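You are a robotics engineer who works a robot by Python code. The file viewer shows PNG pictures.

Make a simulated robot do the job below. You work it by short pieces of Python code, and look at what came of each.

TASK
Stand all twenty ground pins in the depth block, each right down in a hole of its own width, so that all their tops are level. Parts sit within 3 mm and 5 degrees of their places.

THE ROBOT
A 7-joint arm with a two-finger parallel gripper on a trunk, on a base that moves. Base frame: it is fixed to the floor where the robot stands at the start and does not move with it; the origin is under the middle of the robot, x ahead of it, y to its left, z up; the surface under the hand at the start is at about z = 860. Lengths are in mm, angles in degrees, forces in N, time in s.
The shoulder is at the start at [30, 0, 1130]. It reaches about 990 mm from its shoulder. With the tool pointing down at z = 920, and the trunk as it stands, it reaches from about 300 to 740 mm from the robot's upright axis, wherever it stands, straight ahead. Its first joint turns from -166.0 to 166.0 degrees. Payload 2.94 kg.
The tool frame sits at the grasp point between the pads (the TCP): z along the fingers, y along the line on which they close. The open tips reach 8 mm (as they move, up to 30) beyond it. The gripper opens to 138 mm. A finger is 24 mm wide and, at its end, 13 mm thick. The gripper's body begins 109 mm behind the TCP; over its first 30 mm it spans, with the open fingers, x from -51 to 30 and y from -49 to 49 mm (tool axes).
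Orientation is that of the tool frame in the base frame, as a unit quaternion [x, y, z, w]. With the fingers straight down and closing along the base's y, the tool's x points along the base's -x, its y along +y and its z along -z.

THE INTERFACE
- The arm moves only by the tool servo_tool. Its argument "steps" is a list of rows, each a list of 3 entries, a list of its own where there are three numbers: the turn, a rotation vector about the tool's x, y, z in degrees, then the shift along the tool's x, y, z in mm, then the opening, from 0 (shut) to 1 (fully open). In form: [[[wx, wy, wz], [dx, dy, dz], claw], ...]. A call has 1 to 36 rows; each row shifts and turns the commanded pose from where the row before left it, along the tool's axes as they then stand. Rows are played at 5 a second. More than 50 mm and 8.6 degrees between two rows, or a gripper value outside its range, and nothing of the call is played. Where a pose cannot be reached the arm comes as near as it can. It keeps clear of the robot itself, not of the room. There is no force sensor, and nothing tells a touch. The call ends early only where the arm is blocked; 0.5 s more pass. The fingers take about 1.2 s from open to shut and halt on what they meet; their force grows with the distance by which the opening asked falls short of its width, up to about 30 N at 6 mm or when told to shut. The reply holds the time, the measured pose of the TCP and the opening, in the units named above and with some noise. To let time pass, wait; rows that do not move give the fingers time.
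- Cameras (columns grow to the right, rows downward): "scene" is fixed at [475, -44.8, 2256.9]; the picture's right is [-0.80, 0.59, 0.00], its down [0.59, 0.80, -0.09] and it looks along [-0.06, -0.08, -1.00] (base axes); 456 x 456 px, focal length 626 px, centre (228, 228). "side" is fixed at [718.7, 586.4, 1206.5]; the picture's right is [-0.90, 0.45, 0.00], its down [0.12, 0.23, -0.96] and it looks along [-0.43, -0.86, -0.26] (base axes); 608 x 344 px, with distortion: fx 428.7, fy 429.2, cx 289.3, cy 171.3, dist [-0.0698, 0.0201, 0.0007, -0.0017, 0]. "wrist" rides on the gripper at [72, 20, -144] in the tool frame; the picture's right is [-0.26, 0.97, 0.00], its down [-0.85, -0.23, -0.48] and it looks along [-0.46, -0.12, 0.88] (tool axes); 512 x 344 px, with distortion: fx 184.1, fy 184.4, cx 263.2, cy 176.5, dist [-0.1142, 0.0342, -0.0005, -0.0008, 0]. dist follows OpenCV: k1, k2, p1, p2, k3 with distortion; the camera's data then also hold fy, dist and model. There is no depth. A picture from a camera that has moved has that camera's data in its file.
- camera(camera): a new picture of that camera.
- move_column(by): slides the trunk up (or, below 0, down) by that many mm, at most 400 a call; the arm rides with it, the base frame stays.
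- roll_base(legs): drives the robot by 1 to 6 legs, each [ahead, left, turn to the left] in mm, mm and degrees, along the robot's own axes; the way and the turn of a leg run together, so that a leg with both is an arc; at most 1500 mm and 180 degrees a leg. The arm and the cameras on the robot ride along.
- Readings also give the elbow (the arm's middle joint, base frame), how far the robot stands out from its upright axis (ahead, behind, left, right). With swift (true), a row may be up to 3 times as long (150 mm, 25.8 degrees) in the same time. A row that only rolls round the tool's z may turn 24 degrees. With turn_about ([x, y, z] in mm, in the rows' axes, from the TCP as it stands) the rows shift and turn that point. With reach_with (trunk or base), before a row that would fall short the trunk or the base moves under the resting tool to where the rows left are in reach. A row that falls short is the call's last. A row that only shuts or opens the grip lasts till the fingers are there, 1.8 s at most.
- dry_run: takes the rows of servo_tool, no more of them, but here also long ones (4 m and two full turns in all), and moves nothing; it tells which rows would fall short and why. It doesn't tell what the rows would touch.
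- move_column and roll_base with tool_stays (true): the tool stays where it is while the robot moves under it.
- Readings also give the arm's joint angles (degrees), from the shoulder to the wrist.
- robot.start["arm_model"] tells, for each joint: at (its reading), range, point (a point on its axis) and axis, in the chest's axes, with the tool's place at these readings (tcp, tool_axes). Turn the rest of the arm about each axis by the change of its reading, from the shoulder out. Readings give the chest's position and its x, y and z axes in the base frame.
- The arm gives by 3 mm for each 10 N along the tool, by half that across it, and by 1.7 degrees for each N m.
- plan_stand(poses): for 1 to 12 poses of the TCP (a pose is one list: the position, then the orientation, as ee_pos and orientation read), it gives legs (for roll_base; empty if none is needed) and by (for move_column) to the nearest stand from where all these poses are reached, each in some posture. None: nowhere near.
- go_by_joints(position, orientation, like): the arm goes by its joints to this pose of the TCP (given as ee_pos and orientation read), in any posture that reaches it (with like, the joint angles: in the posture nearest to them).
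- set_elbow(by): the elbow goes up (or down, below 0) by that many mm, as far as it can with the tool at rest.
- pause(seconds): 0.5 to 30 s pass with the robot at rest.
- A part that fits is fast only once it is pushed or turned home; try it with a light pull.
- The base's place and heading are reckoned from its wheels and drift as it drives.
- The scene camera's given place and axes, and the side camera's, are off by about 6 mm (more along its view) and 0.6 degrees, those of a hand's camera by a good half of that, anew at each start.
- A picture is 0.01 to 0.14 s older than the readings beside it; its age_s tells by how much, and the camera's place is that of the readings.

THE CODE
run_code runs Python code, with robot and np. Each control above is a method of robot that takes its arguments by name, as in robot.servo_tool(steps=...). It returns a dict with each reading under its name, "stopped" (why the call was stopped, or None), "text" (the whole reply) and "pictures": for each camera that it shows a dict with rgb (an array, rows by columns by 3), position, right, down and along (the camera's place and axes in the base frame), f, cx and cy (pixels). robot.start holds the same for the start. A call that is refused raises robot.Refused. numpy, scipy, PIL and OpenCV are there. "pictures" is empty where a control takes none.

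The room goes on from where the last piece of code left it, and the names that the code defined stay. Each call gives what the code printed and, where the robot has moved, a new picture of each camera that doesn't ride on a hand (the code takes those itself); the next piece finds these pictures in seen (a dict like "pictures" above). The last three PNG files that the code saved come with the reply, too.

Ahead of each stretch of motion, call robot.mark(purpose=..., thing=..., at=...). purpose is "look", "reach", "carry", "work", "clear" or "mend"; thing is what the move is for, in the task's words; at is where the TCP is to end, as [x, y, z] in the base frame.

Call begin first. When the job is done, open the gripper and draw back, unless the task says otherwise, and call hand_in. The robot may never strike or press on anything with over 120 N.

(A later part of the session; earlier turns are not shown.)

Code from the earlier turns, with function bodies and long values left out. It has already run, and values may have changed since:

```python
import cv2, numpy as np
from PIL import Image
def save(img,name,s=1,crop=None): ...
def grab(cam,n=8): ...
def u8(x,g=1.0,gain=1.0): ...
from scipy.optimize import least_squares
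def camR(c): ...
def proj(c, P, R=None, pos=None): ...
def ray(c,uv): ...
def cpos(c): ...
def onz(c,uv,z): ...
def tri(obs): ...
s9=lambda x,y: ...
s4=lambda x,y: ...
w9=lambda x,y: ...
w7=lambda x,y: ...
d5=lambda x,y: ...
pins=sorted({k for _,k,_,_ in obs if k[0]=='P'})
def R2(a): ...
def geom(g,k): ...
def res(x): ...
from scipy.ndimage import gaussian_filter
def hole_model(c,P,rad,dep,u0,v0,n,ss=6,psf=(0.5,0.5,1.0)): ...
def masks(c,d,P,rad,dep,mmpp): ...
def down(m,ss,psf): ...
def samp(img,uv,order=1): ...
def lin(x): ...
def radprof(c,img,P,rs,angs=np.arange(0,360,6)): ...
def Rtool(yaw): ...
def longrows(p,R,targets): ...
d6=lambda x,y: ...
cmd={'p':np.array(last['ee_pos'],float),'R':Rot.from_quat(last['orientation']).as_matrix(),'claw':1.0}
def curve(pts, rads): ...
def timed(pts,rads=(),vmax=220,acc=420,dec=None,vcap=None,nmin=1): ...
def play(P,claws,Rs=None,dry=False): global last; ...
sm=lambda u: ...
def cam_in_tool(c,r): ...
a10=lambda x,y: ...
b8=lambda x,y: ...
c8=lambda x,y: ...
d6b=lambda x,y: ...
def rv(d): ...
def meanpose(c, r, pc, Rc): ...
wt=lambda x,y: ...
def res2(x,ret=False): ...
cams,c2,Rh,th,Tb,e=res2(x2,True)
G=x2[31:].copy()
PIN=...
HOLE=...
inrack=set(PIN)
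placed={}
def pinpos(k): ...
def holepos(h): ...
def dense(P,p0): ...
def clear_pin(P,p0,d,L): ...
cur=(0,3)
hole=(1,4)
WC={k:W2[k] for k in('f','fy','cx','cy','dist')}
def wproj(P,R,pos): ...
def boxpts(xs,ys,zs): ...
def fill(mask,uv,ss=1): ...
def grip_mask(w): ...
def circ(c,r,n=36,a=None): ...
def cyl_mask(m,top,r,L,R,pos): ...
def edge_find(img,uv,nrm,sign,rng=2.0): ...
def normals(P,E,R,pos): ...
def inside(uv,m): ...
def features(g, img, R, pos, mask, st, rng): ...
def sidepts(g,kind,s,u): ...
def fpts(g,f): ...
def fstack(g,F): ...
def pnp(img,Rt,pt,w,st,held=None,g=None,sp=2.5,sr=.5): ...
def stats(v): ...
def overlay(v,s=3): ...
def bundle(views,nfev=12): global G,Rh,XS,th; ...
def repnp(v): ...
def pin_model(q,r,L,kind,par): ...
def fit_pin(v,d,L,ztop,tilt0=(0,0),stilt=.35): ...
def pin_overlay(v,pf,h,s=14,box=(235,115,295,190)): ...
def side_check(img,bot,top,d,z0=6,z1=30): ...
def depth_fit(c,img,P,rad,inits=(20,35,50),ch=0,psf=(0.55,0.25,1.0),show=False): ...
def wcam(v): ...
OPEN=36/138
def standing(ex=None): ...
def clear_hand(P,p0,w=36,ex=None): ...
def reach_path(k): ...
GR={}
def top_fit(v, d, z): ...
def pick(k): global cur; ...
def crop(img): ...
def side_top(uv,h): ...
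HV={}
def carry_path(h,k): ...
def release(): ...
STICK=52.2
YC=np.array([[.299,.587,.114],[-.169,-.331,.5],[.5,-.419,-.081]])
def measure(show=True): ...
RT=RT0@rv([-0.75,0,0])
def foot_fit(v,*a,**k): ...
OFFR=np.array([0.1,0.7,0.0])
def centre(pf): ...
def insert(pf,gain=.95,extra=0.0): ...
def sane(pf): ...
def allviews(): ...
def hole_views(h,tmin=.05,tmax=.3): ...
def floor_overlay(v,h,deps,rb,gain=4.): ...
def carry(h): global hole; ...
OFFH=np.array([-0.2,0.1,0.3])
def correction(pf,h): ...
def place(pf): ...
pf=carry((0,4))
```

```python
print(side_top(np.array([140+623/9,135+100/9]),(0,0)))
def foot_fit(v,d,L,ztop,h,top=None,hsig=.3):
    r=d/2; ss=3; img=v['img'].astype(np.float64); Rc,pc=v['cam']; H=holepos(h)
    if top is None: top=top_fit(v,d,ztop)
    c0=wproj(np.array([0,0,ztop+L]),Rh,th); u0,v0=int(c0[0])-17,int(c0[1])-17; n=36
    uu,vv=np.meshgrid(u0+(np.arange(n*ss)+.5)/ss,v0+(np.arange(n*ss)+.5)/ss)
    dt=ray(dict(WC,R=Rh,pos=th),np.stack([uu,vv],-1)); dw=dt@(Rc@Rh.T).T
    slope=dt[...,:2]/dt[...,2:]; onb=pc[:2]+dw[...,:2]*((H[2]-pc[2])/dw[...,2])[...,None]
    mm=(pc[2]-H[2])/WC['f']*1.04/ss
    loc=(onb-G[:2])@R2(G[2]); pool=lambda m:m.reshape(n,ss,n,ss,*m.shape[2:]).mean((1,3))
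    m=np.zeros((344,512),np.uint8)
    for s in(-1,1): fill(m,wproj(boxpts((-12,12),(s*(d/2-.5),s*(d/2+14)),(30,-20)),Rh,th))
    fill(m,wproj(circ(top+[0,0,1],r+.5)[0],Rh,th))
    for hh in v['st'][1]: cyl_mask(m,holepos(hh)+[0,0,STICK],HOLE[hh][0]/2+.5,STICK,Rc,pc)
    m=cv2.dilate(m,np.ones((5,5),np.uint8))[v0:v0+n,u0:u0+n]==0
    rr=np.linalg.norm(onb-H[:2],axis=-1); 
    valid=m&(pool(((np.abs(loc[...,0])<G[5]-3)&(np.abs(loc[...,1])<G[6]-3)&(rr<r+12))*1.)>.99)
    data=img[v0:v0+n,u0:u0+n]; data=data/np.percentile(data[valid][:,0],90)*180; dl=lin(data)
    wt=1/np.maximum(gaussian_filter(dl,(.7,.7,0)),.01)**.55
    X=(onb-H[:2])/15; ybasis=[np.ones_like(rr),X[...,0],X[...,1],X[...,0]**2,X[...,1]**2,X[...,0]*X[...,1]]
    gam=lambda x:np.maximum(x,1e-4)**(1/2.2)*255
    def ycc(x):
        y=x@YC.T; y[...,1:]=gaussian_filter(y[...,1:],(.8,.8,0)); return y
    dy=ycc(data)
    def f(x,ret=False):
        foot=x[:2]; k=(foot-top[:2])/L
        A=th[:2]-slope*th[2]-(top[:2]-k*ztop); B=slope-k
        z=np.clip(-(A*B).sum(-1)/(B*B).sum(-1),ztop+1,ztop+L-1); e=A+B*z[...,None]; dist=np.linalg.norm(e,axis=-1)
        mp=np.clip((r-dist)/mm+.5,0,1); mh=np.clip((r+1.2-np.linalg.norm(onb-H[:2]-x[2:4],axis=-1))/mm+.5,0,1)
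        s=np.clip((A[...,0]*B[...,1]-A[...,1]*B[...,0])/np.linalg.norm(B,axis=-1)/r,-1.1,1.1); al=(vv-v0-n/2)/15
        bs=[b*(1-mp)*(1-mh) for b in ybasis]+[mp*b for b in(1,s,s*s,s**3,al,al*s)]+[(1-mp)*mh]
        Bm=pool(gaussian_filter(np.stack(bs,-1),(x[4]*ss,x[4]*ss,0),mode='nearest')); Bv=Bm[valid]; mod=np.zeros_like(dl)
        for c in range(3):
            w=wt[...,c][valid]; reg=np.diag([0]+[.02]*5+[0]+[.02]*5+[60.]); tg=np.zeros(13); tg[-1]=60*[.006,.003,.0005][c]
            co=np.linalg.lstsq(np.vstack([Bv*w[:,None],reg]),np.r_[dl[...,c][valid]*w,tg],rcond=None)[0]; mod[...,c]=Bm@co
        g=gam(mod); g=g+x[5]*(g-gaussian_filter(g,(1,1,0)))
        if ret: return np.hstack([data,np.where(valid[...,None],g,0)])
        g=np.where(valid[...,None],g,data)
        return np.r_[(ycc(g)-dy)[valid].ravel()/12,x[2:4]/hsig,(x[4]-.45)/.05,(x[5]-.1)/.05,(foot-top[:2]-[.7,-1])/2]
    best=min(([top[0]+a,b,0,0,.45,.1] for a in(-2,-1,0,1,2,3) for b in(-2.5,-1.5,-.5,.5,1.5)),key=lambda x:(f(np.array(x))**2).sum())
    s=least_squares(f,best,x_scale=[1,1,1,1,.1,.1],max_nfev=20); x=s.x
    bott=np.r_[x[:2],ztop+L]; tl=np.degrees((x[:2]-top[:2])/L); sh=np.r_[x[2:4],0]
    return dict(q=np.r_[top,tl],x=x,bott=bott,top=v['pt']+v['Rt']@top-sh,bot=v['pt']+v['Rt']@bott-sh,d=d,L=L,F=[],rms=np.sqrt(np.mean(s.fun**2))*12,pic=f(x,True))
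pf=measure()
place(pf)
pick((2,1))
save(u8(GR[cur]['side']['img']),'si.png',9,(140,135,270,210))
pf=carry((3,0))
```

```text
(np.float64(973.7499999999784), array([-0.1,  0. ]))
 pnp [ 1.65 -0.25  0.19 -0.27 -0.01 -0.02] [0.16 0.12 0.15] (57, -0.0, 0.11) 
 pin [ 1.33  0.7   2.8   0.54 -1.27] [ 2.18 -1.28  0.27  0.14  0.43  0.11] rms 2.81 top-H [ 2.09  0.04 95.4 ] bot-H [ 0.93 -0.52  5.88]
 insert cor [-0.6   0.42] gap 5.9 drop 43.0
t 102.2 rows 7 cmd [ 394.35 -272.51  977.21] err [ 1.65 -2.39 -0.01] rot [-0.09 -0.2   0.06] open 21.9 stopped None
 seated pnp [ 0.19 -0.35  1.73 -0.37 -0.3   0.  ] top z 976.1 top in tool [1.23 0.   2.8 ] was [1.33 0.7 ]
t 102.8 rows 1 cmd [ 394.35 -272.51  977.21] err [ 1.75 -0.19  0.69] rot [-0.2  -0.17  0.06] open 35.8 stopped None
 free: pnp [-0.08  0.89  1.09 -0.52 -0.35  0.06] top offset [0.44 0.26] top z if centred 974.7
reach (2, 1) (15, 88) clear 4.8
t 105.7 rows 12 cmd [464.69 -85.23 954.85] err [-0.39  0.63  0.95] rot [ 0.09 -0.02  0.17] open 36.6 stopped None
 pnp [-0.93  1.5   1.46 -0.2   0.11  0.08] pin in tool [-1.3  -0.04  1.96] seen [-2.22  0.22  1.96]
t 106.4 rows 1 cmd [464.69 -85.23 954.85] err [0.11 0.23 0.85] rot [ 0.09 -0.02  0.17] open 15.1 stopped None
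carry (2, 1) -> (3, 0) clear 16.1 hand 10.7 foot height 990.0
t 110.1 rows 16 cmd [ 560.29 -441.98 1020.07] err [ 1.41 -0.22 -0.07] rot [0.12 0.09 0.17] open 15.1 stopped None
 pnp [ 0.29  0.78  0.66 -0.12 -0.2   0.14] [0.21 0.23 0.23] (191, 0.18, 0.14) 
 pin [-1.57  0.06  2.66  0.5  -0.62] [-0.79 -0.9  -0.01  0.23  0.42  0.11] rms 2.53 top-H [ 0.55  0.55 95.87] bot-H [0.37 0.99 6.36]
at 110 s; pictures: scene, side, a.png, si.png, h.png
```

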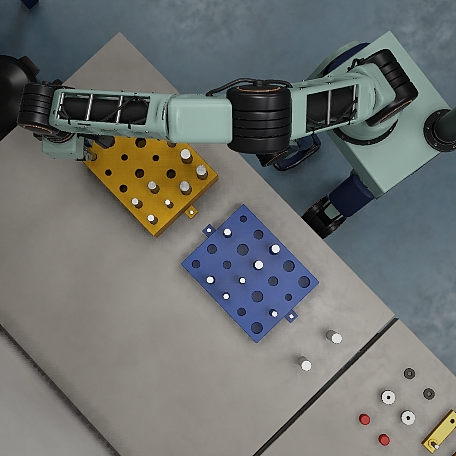

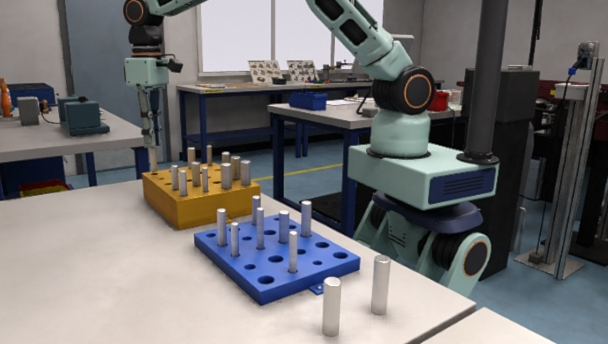

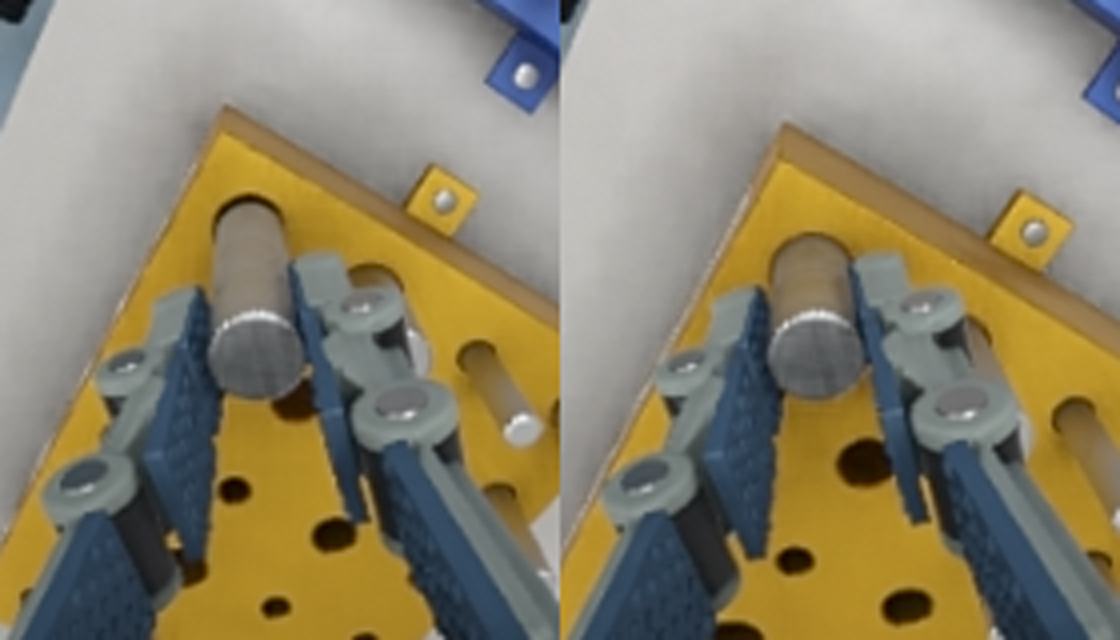

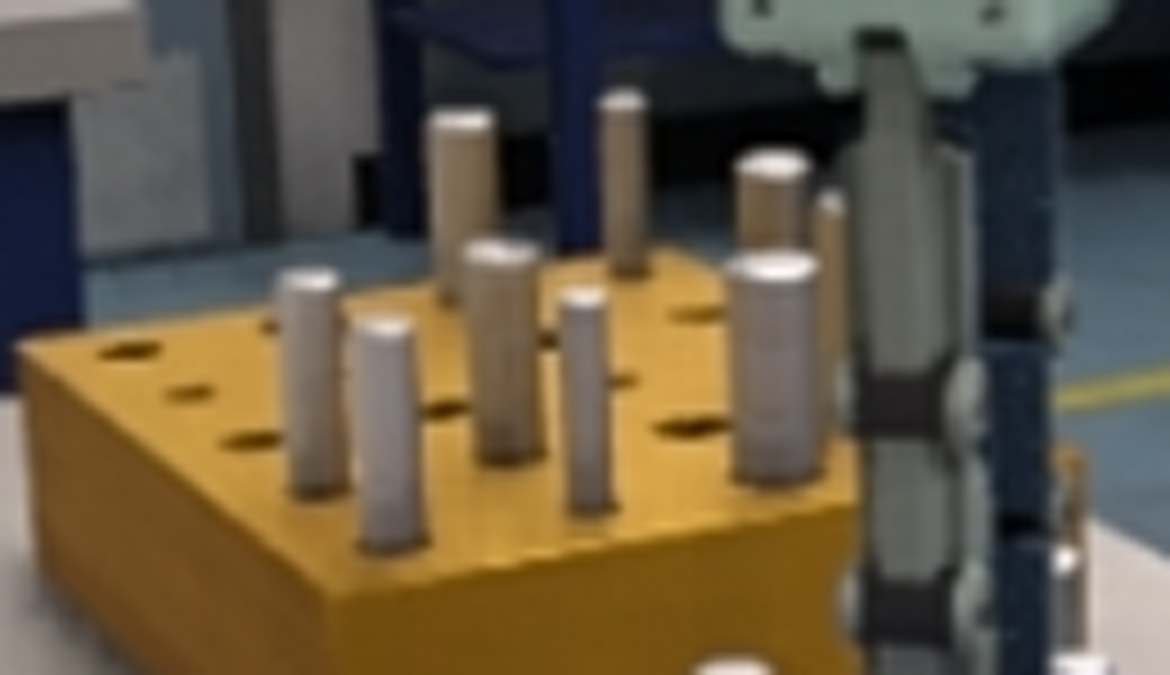

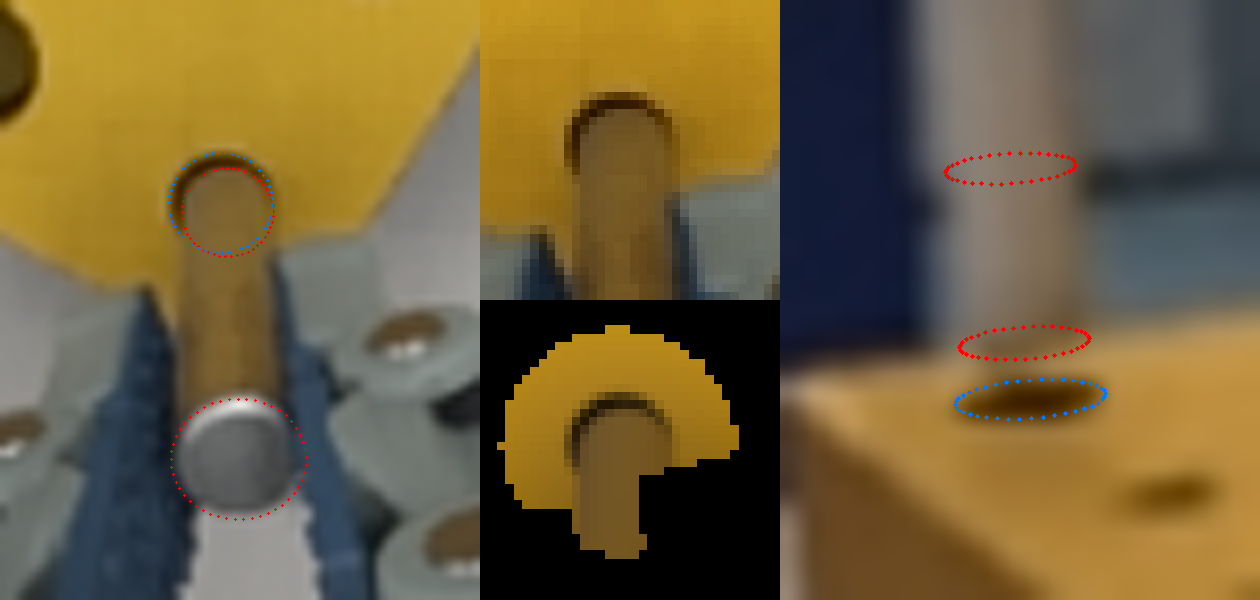

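```python
def reach_path(k):
    p=cmd['p']; tgt=pinpos(k)+[0,0,.5]-OFFR; zc=1030; best=None
    for rb,ra in((110,zc-tgt[2]-40),(80,zc-tgt[2]-40),(55,max(26,zc-tgt[2]-42)),(55,26)):
        P=timed([p,np.r_[p[:2],zc],np.r_[tgt[:2],zc],tgt],[(18,55),(rb,max(ra,20))],vmax=235,acc=420,dec=260)
        c=clear_hand(P,p)
        if best is None or c>best[0]+.3: best=(c,P)
    return best[1],tgt
place(pf)
def depth_sheet(hs,nmax=2,tmin=.12,tmax=.3):
    tl=[]
    for h in hs:
        dep=HOLE[h][1]-3
        for t,v in sorted(hole_views(h,tmin,tmax),key=lambda a:abs(a[0]-.19))[:nmax]: tl.append(floor_overlay(v,h,(dep-8,dep,dep+8),HOLE[h][0]/2+.5,2.5 if HOLE[h][0]>12 else 3.))
    while len(tl)%4: tl.append(tl[0]*0)
    Image.fromarray(np.vstack([np.hstack(tl[i:i+4]) for i in range(0,len(tl),4)])).save('b.png')
pick((4,1))
save(np.hstack([crop(GR[cur]['v']['img']),crop(GR[cur]['closed'])]),'a.png',4)
save(u8(GR[cur]['side']['img']),'si.png',9,(140,135,270,210))
depth_sheet([h for h in HOLE if h not in placed and h!=(1,3)],tmax=.34)
```

```text
insert cor [-0.11 -0.91] gap 6.4 drop 43.5
t 111.7 rows 7 cmd [ 560.3  -442.58  976.59] err [ 1.1  -0.82 -0.69] rot [-0.2  -0.17  0.16] open 15.1 stopped None
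 seated pnp [ 0.01  0.33 -0.46 -0.43 -0.3   0.11] top z 973.5 top in tool [-1.73 -0.17  2.66] was [-1.57  0.06]
t 112.2 rows 1 cmd [ 560.3  -442.58  976.59] err [ 1.2   0.28 -0.59] rot [-0.2  -0.17  0.16] open 35.9 stopped None
 free: pnp [-0.61  1.47  0.18 -0.56 -0.39  0.12] top offset [0.26 0.57] top z if centred 974.1
reach (4, 1) (22, 72) clear 6.4
t 116.8 rows 21 cmd [455.99 183.04 933.32] err [2.11 0.06 0.48] rot [-0.31 -0.13  0.16] open 35.9 stopped None
 pnp [ 0.76 -1.46  0.42 -0.56 -0.44  0.17] pin in tool [1.83 1.33 0.91] seen [ 3.84 -0.51  0.91]
Traceback (most recent call last):
  File "code40", line 17, in <module>
    pick((4,1))
    ~~~~^^^^^^^
  File "code20", line 23, in pick
    assert abs(tf[0])<3.5 and abs(tf[1])<2.5
           ^^^^^^^^^^^^^^^^^^^^^^^^^^^^^^^^^
AssertionError
at 117 s; pictures: scene, side, a.png
```

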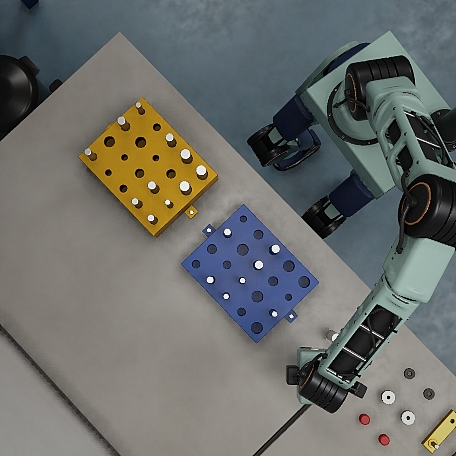

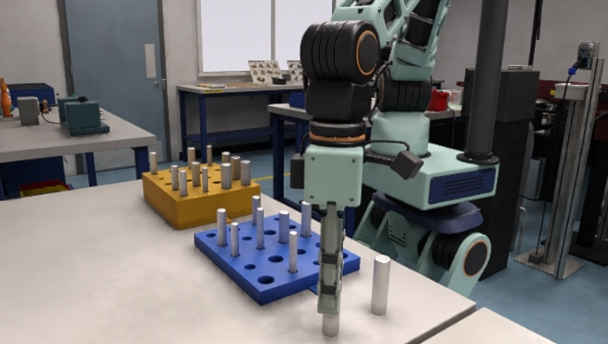

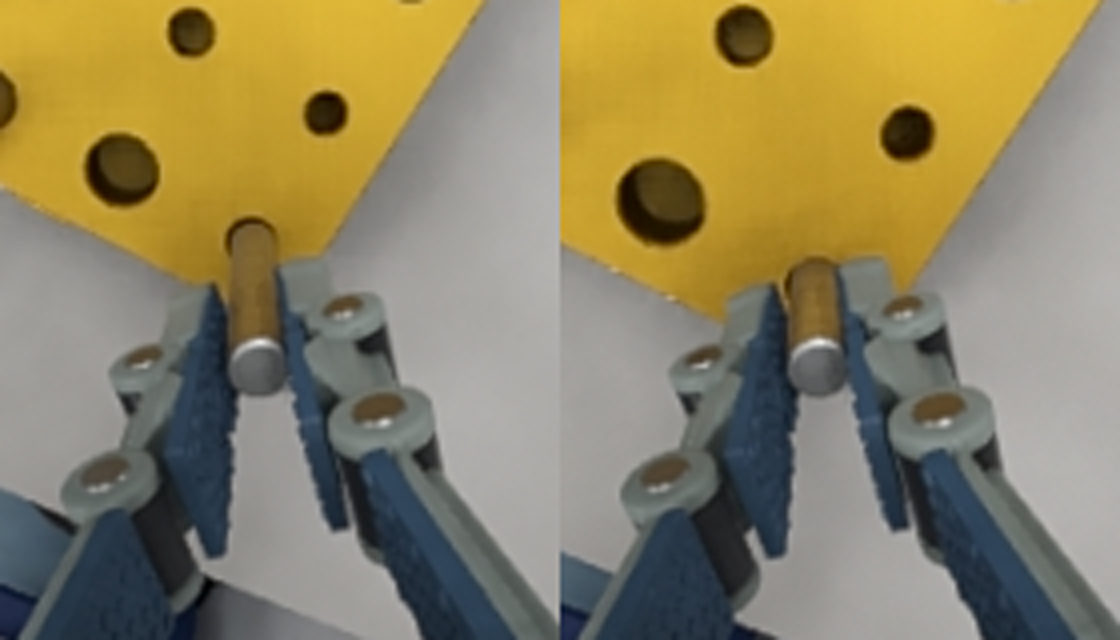

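```python
v=GR[(4,1)]['v']; box=(225,120,305,200); s=10
im=cv2.resize(u8(v['img'][box[1]:box[3],box[0]:box[2]],1.2),None,fx=s,fy=s,interpolation=cv2.INTER_CUBIC)
for c,col in(([1.83,1.33,1.9],(255,0,0)),([3.84,-.5,1.9],(0,200,0))):
    for dz in(0,71):
        for u in wproj(circ(np.array(c)+[0,0,dz],11,50)[0],Rh,th): cv2.circle(im,tuple(int(a) for a in (u-box[:2])*s),2,col,-1)
Image.fromarray(im).save('a.png')
save(u8(GR[(4,1)]['side']['img']),'si.png',8,(290,240,400,344))
depth_sheet([h for h in HOLE if h not in placed and h!=(1,3)],tmax=.34)
```

```text
at 117 s; pictures: a.png, si.png, b.png
```

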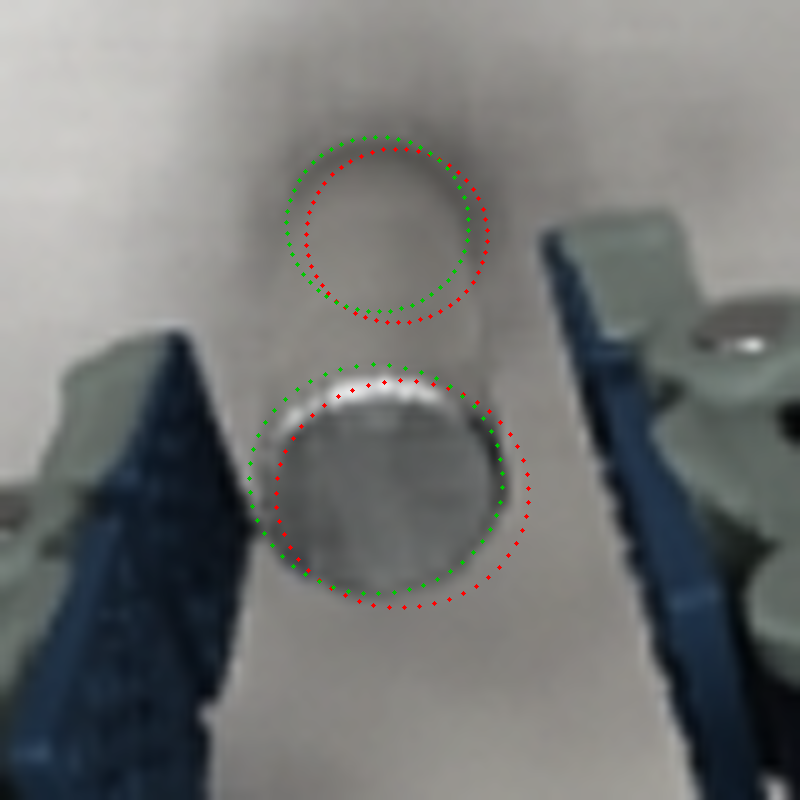

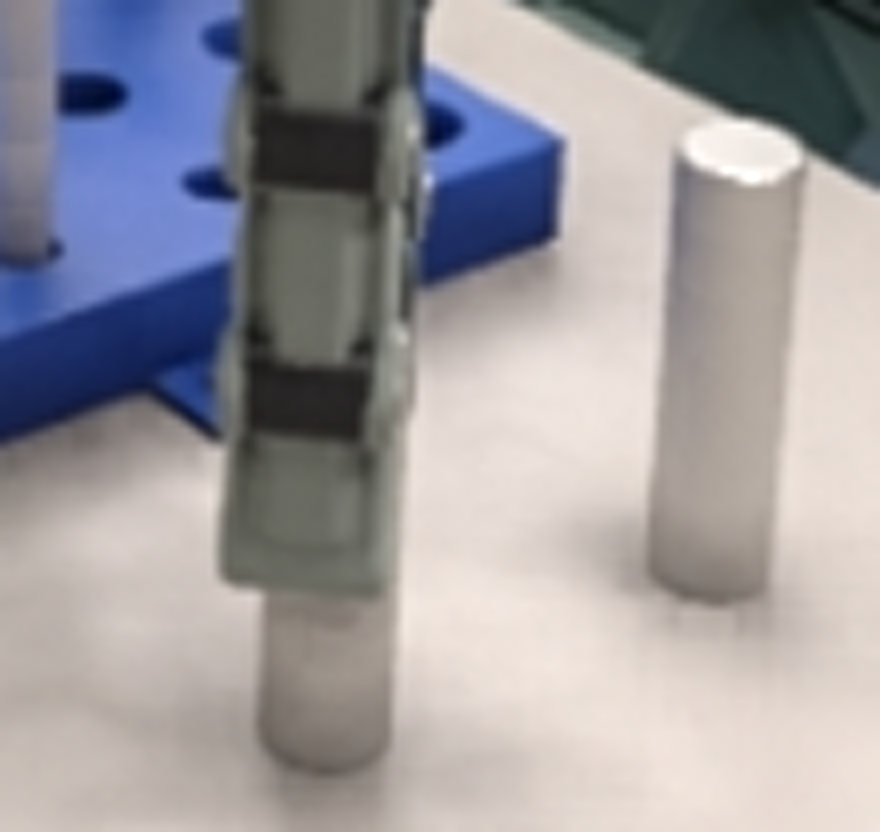

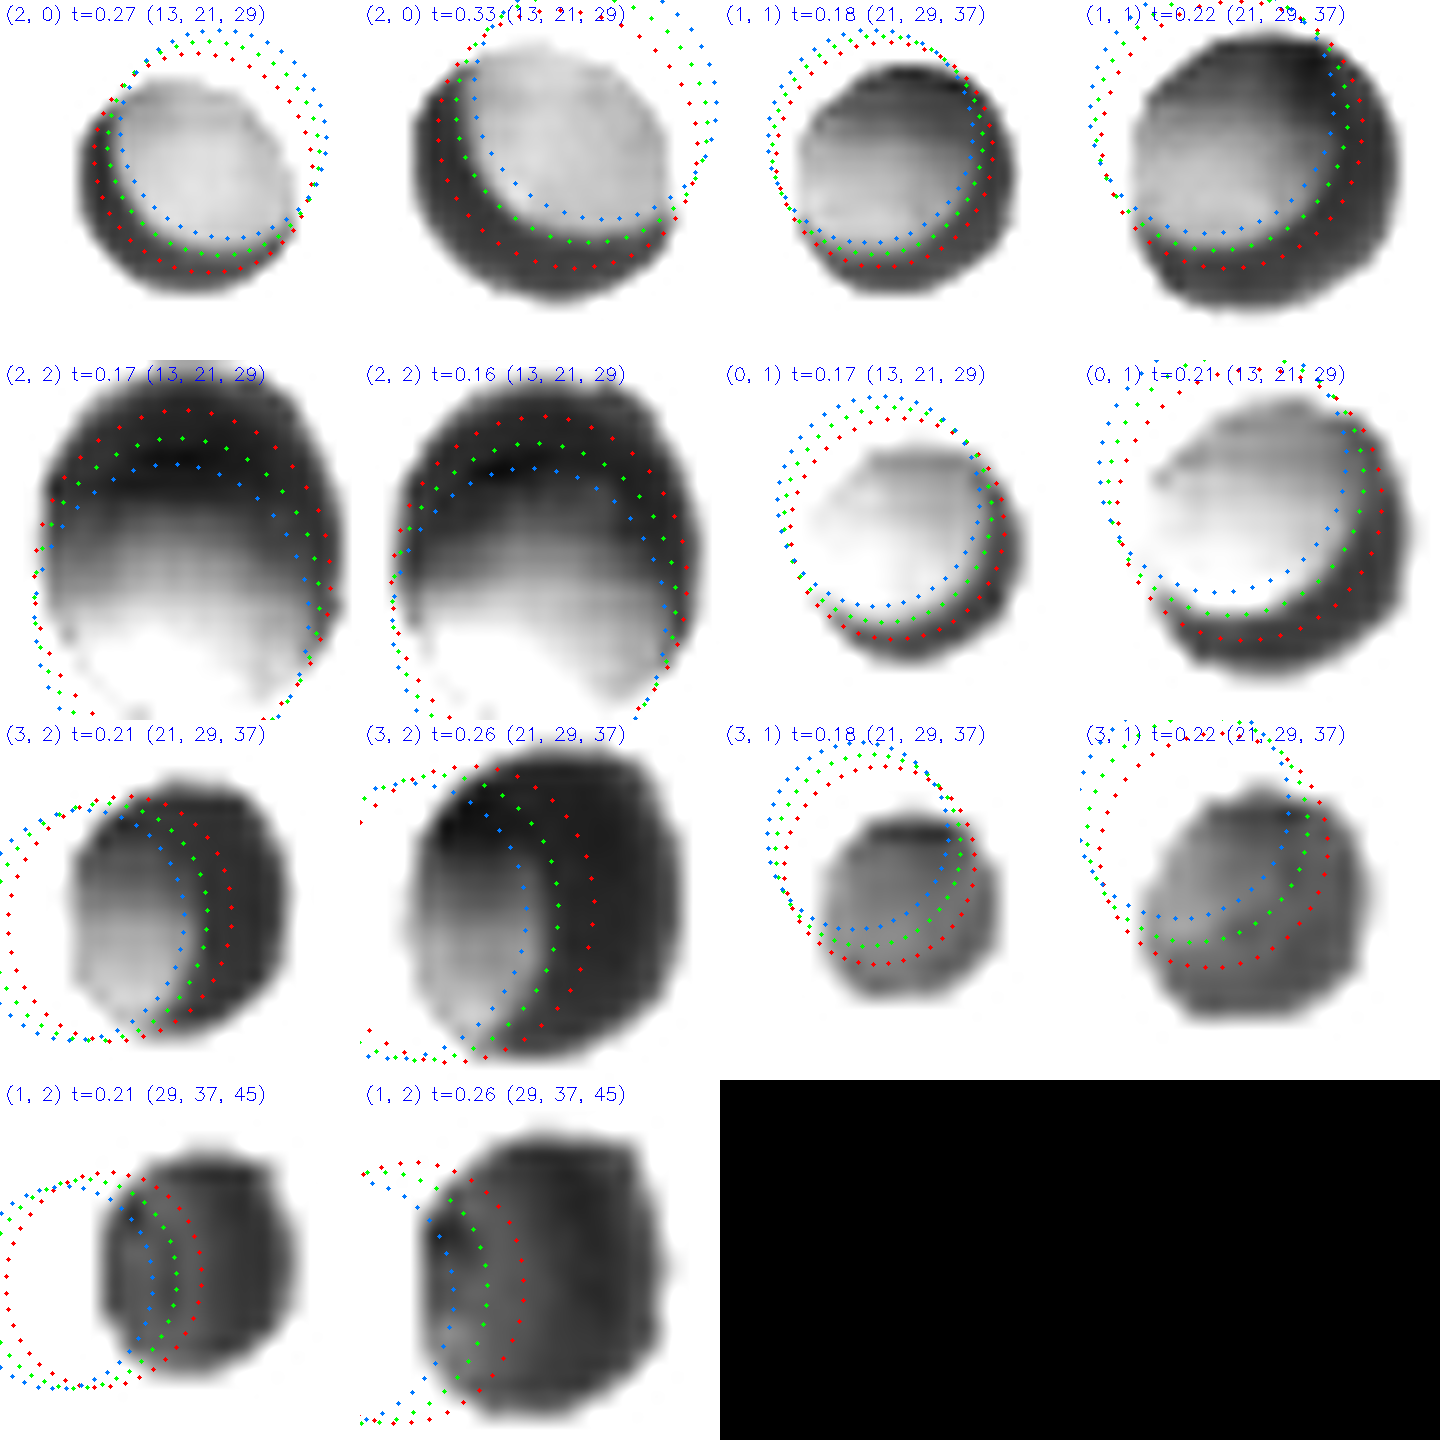

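```python
def top_fit(v,d,z,init=None):
    img=v['img']; r=d/2; a0=np.arctan2(th[1],th[0])
    x0=init if init is not None else (GR[cur]['tf'][0] if cur in GR and cur not in inrack and abs(PIN[cur][0]-d)<.1 else 0)
    q=np.array([x0,0,z,0,0.])
    for rng in(2.6,1.5):
        a=np.pi+a0+np.radians(np.linspace(-105,105,31)); P,E=pin_model(q,r,0,'top',a); uv,n=normals(P,E,Rh,th); best=None
        for ch in range(3):
            t,s,ok=edge_find(img[...,ch]/255,uv,n,0,rng); s=s*ok
            best=(t,s) if best is None else (np.where(s>best[1],t,best[0]),np.maximum(s,best[1]))
        t,s=best; ok=s>.03; U=(uv+t[:,None]*n)[ok]
        f=lambda x:np.r_[(((U-wproj(pin_model(np.r_[x[:2],z,0,0],r,0,'top',a[ok])[0],Rh,th))*n[ok]).sum(1)-x[2])/.3,x[2]/.15]
        s=least_squares(f,[q[0],q[1],0],loss='cauchy'); q[:2]=s.x[:2]
    return q[:3]
def close_on(k):
    global cur
    r=play([cmd['p']],0.0); assert abs(r['opening']-PIN[k][0])<2
    cur=k; inrack.discard(k); GR[k]['closed']=grab('wrist',2)['img']
def pick(k):
    P,tgt=reach_path(k); c=clear_hand(P,cmd['p']); print('reach',k,PIN[k],'clear %.1f'%c); assert c>3
    robot.mark(purpose='reach',thing='%d mm ground pin, about %d long'%(PIN[k][0],PIN[k][1]+1),at=[float(a) for a in tgt])
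    r=play(P,OPEN); assert r['stopped'] is None
    w=grab('wrist',2); v=pnp(w['img'],RT,cmd['p'],36,(inrack,placed),PIN[k],sp=1.5,sr=.25)
    pt=v['Rt'].T@(pinpos(k)-v['pt']); tf=top_fit(v,PIN[k][0],pt[2],pt[0]); print(' pnp',v['z'],'pin in tool',pt,'seen',tf)
    GR[k]=dict(v=v,z=pt[2],tf=tf,side=grab('side',2))
    assert abs(tf[0])<5 and abs(tf[1])<2.8
    close_on(k)
def carry_path(h,k):
    d,L=PIN[k]; LB=L+1.5+GR[k]['z']+.7; H=holepos(h); p=cmd['p']
    tf=GR[k]['tf']; hov=np.r_[H[:2],H[2]+6+LB]-RT@[np.clip(tf[0],-4,4)*.9+.3,0,0]-OFFH
    for zb in np.arange(948,1010,3.):
        zc=zb+LB; dn=zc-hov[2]
        P=timed([p,np.r_[p[:2],zc],np.r_[hov[:2],zc],hov],[((min(60,zb-(G[10]+14)),80) if k[0]<4 else (zb-875,110)),(70,max(dn-14,dn*.6))],vmax=235,dec=260,vcap=lambda s,e:70+s*4)
        c=clear_pin(P,p,d,LB)
        if c>14 and clear_hand(P,p,d)>7: break
    return P,hov,c,zb
GR[(4,1)]['tf'][0]=3.2
close_on((4,1))
pf=carry((2,0))
```

```text
t 117.6 rows 1 cmd [455.99 183.04 933.32] err [ 2.11 -0.14  0.58] rot [-0.2  -0.17  0.16] open 21.6 stopped None
carry (4, 1) -> (2, 0) clear 15.6 hand 13.0 foot height 990.0
t 122.2 rows 21 cmd [ 516.54 -451.28 1003.02] err [ 1.86 -0.52 -1.22] rot [-0.17 -0.06  0.17] open 21.6 stopped None
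 pnp [ 0.17  1.87 -1.09 -0.57 -0.21  0.09] [0.2  0.22 0.2 ] (164, 0.19, 0.16) 
 pin [ 2.46  0.36  1.61  0.36 -0.95] [ 2.92 -0.86 -0.13  0.24  0.47  0.09] rms 2.57 top-H [ 1.3   1.38 78.09] bot-H [1.05 0.73 4.58]
at 122 s; pictures: scene, side, h.png
```

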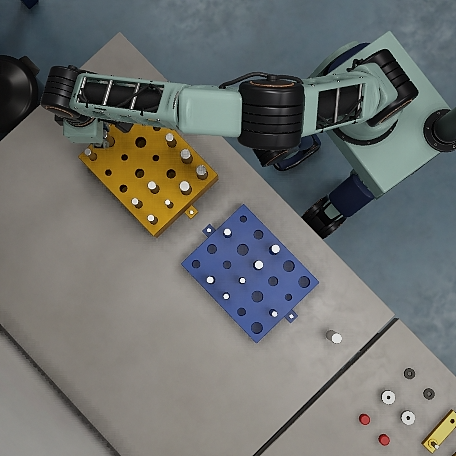

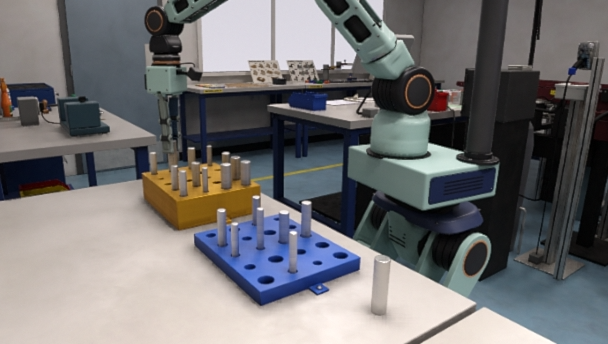

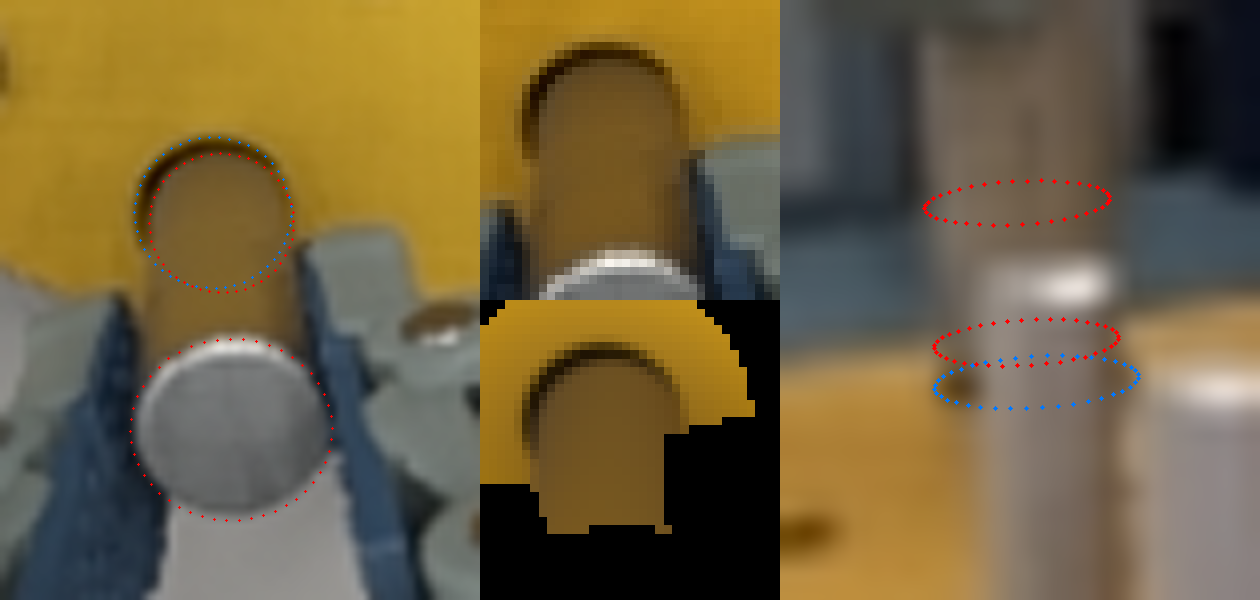

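```python
place(pf)
n=pins.index(('P',4,0)); G[15+3*n:17+3*n]+=[-1.6,0.9]
pick((4,0))
save(u8(GR[cur]['side']['img']),'si.png',9,(140,135,270,210))
pf=carry((1,1))
```

```text
insert cor [-0.97 -0.33] gap 4.6 drop 25.7
t 123.4 rows 5 cmd [ 515.64 -450.87  977.32] err [ 2.06 -1.33 -0.12] rot [-0.17 -0.06  0.17] open 21.6 stopped None
 seated pnp [ 0.65 -0.16  0.67 -0.47 -0.22  0.09] top z 976.4 top in tool [2.44 0.29 1.61] was [2.46 0.36]
t 124.0 rows 1 cmd [ 515.64 -450.87  977.32] err [ 2.26 -1.43 -0.02] rot [-0.17 -0.06  0.17] open 35.9 stopped None
 free: pnp [ 0.74 -0.09  0.99 -0.66 -0.31  0.08] top offset [-0.37 -0.36] top z if centred 974.7
reach (4, 0) (22, 80) clear 6.4
t 128.5 rows 21 cmd [369.43 174.66 941.12] err [3.27 0.14 1.28] rot [-0.27 -0.02  0.17] open 35.9 stopped None
 pnp [ 2.1  -0.59  0.37 -0.45 -0.33  0.24] pin in tool [ 2.38 -0.17  0.84] seen [-0.22 -0.39  0.84]
t 129.3 rows 1 cmd [369.43 174.66 941.12] err [3.17 0.04 1.28] rot [-0.27 -0.02  0.17] open 21.7 stopped None
carry (4, 0) -> (1, 1) clear 15.6 hand 15.7 foot height 990.0
t 133.7 rows 20 cmd [ 460.1  -408.3  1010.96] err [ 1.5  -0.9  -1.46] rot [-0.27 -0.02  0.17] open 21.7 stopped None
 pnp [ 0.75  0.72 -0.76 -0.45 -0.01  0.01] [0.21 0.22 0.18] (122, 0.15, 0.13) 
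 pin [-0.8   1.04  1.54  0.31 -1.54] [-0.36 -1.15 -0.13  0.25  0.43  0.1 ] rms 2.72 top-H [ 2.43  0.65 86.45] bot-H [ 1.42 -0.62  4.94]
at 134 s; pictures: scene, side, a.png, si.png, h.png
```

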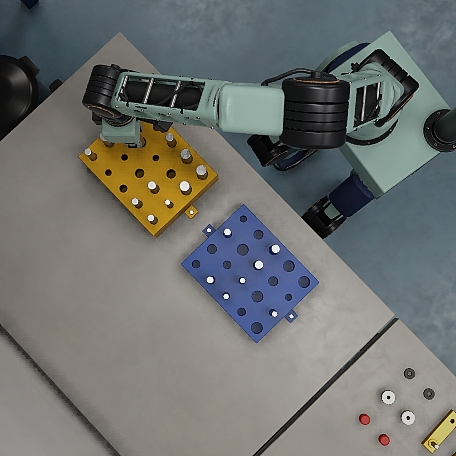

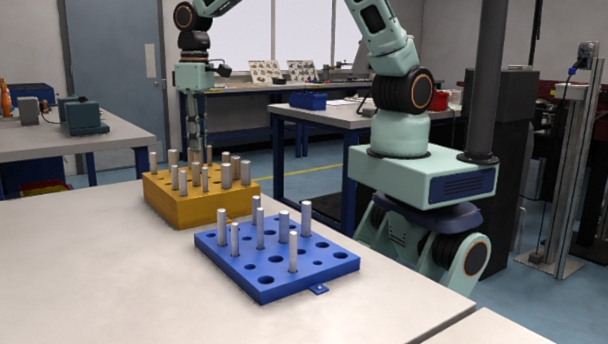

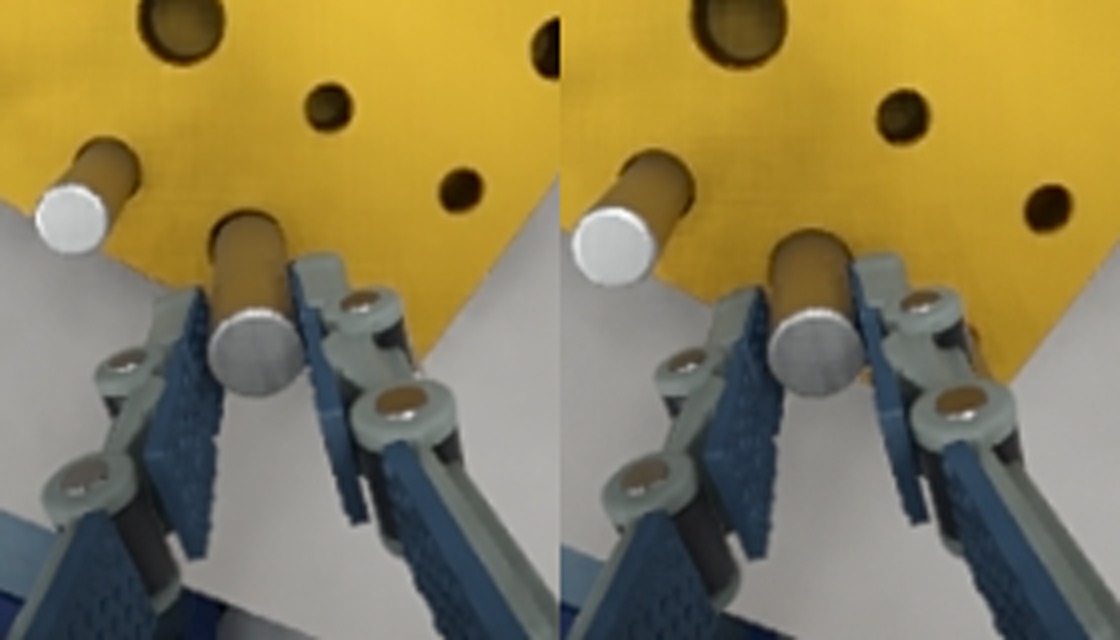

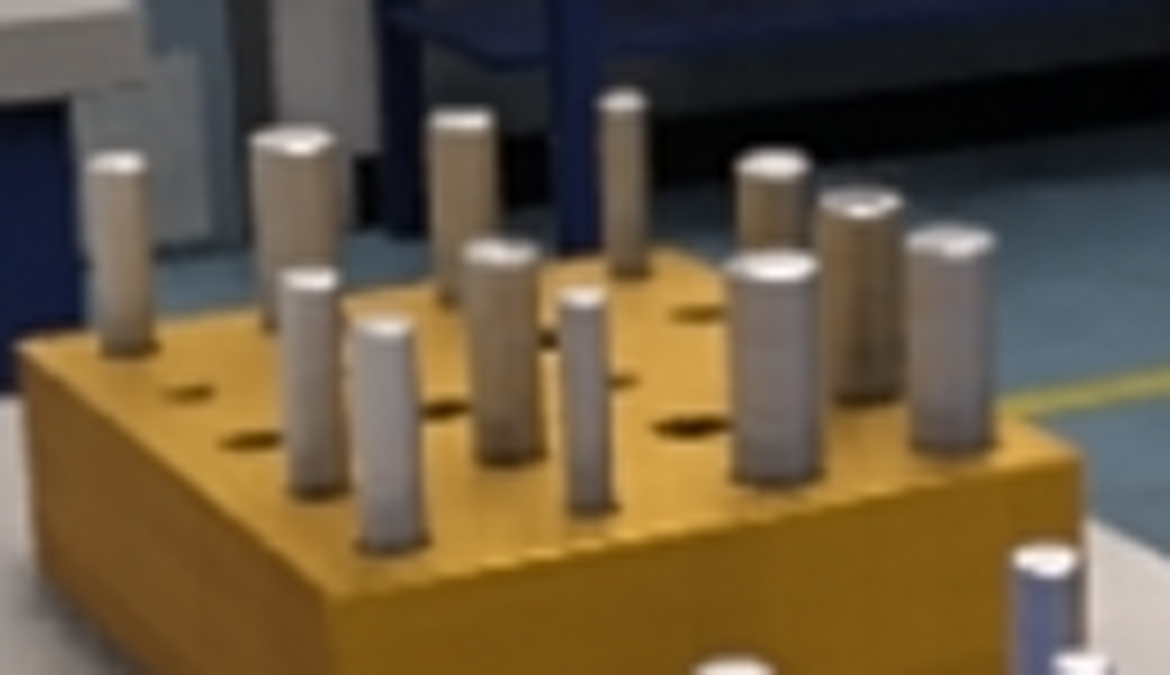

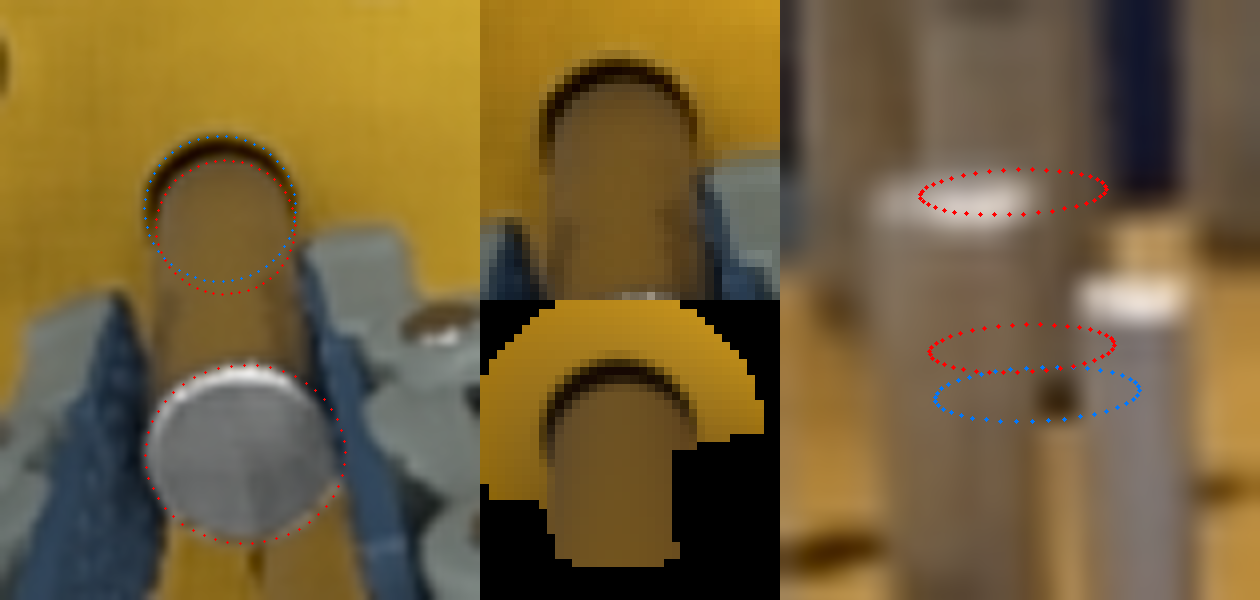

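```python
for h,uv in[((0,4),(950,240)),((3,0),(117,162)),((2,0),(293,139))]: print(h,side_top(np.array([140+uv[0]/9,135+uv[1]/9]),h))
place(pf)
depth_sheet([(2,1),(3,1),(1,2)],4,.06,.3)
```

```text
(0, 4) (np.float64(973.8999999999783), array([0.14, 0.  ]))
(3, 0) (np.float64(973.6999999999784), array([-0.05, -0.01]))
(2, 0) (np.float64(974.0499999999781), array([-0.02,  0.  ]))
 insert cor [-1.24  0.69] gap 4.9 drop 34.1
t 135.4 rows 6 cmd [ 459.16 -407.32  976.89] err [ 0.44 -1.38  0.11] rot [-0.35 -0.24  0.16] open 21.7 stopped None
 seated pnp [-0.34 -0.03  0.5  -0.56 -0.19 -0.02] top z 975.8 top in tool [-0.96  0.87  1.54] was [-0.8   1.04]
t 135.9 rows 1 cmd [ 459.16 -407.32  976.89] err [-0.56 -1.18  0.11] rot [-0.35 -0.24  0.16] open 35.8 stopped None
 free: pnp [-1.02  0.59  0.3  -0.49  0.04  0.01] top offset [0.1 0.4] top z if centred 974.2
at 136 s; pictures: scene, side, a.png, b.png
```

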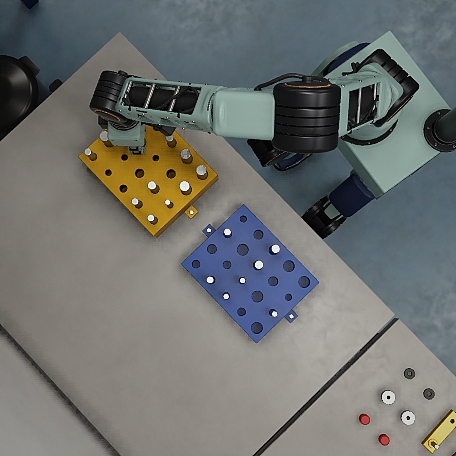

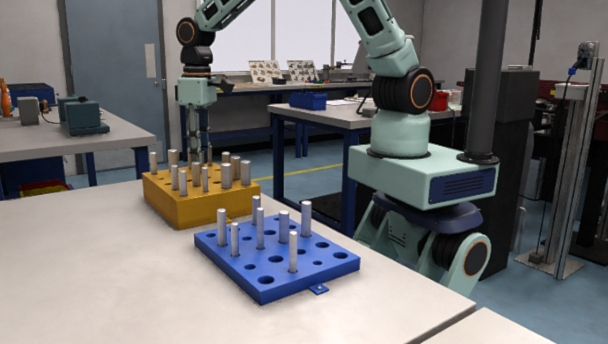

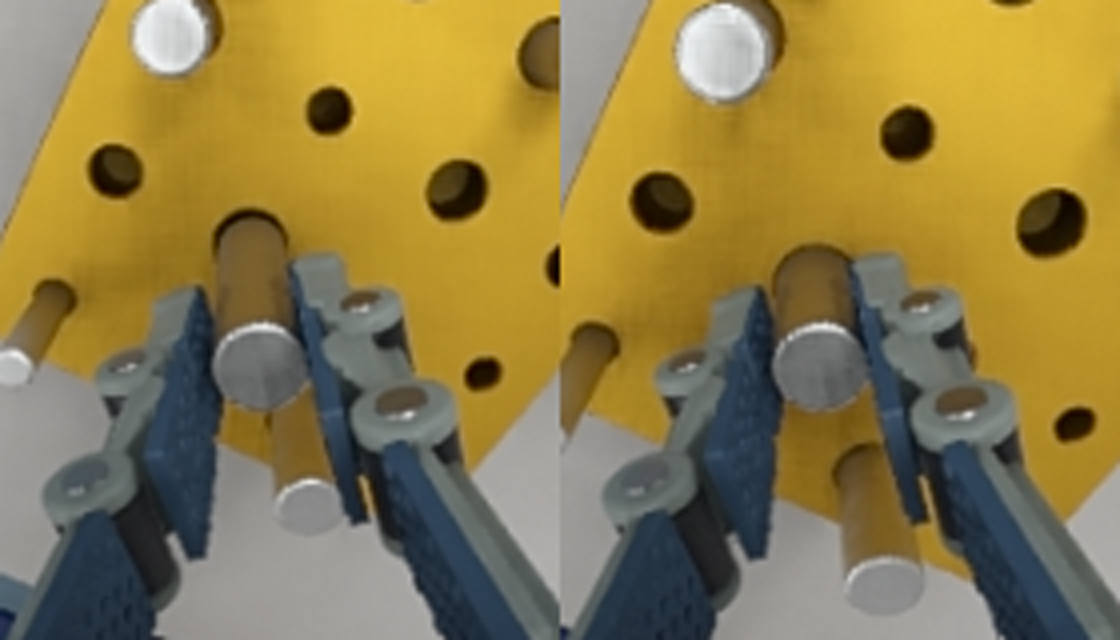

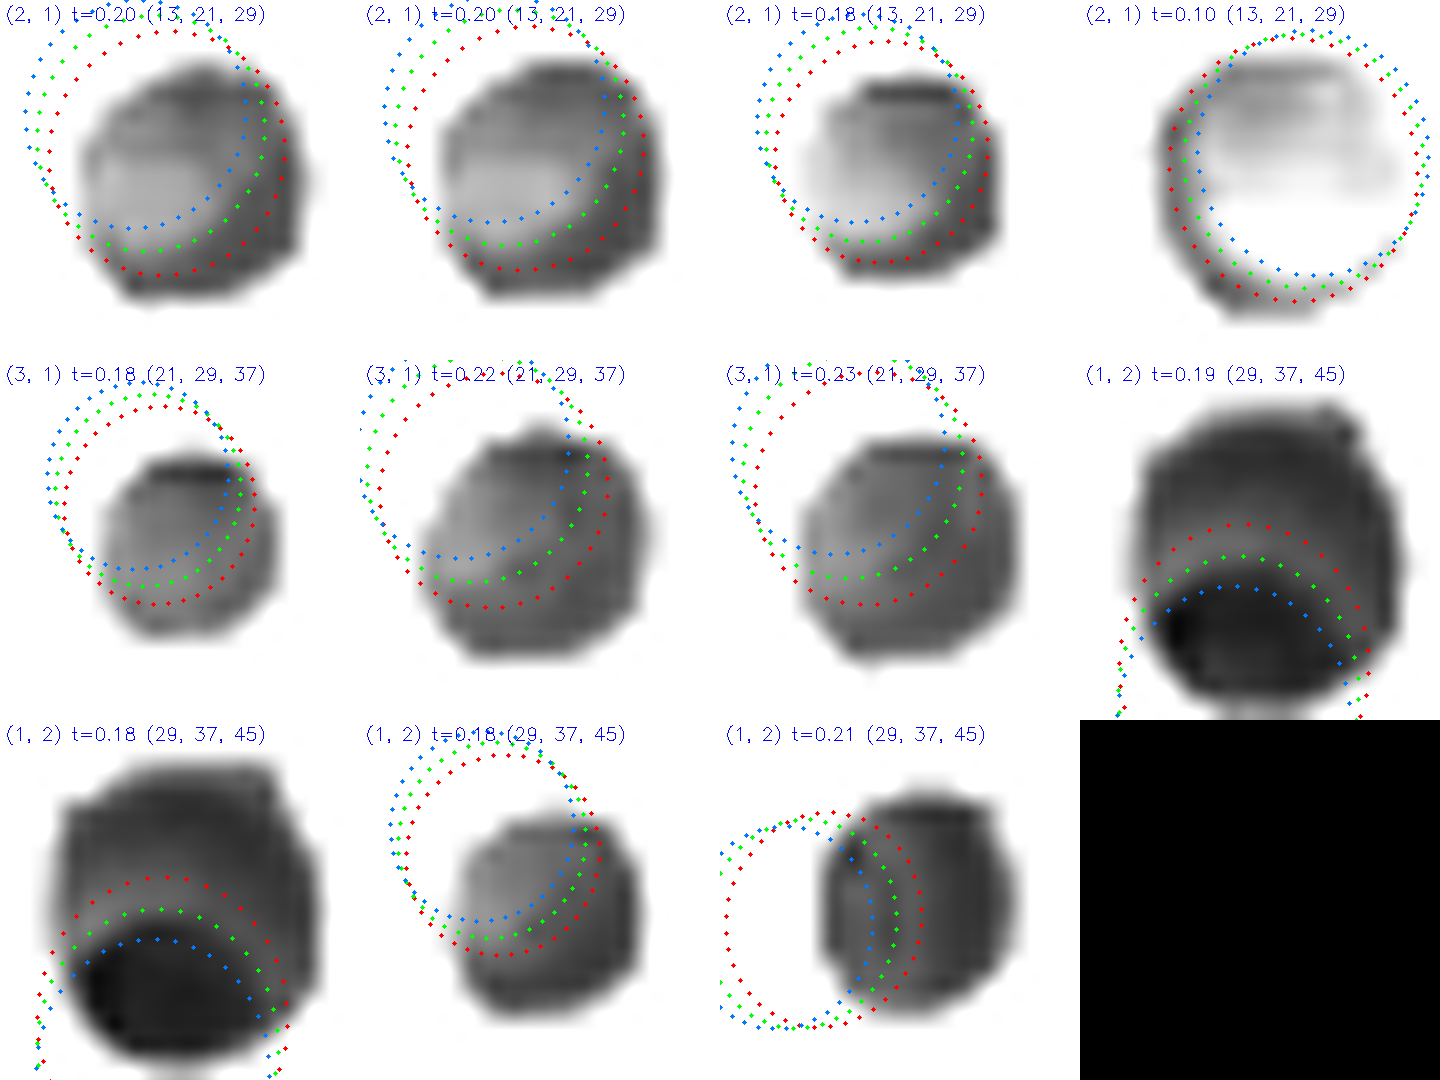

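```python
OFFH=np.array([0.4,0.0,-0.2]); OFFR=np.array([0.5,0.5,0.3])
pick((2,4))
save(u8(GR[cur]['side']['img']),'si.png',9,(140,135,270,210))
pf=carry((3,1))
```

```text
reach (2, 4) (12, 80) clear 6.4
t 139.8 rows 17 cmd [445.18  57.53 946.56] err [ 1.02 -1.93  0.04] rot [-0.02  0.02  0.02] open 35.8 stopped None
 pnp [ 0.26  0.31 -0.86 -0.42 -0.08  0.03] pin in tool [-0.08  0.3  -0.65] seen [-0.07  0.27 -0.65]
t 140.5 rows 1 cmd [445.18  57.53 946.56] err [ 1.02 -2.03 -0.06] rot [-0.02  0.02  0.02] open 12.0 stopped None
carry (2, 4) -> (3, 1) clear 15.6 hand 19.3 foot height 990.0
t 144.5 rows 18 cmd [ 554.73 -395.42 1009.96] err [0.07 0.82 1.24] rot [-0.02  0.02  0.02] open 12.0 stopped None
 pnp [-0.6   1.24  2.06 -0.36 -0.22 -0.05] [0.23 0.19 0.25] (134, 0.19, 0.12) 
 pin [-0.57  0.18  0.05  0.44 -0.4 ] [ 0.05 -0.4   0.02  0.03  0.47  0.09] rms 2.22 top-H [-0.26  0.86 89.76] bot-H [-0.15  1.12  8.26]
at 144 s; pictures: scene, side, si.png, h.png
```

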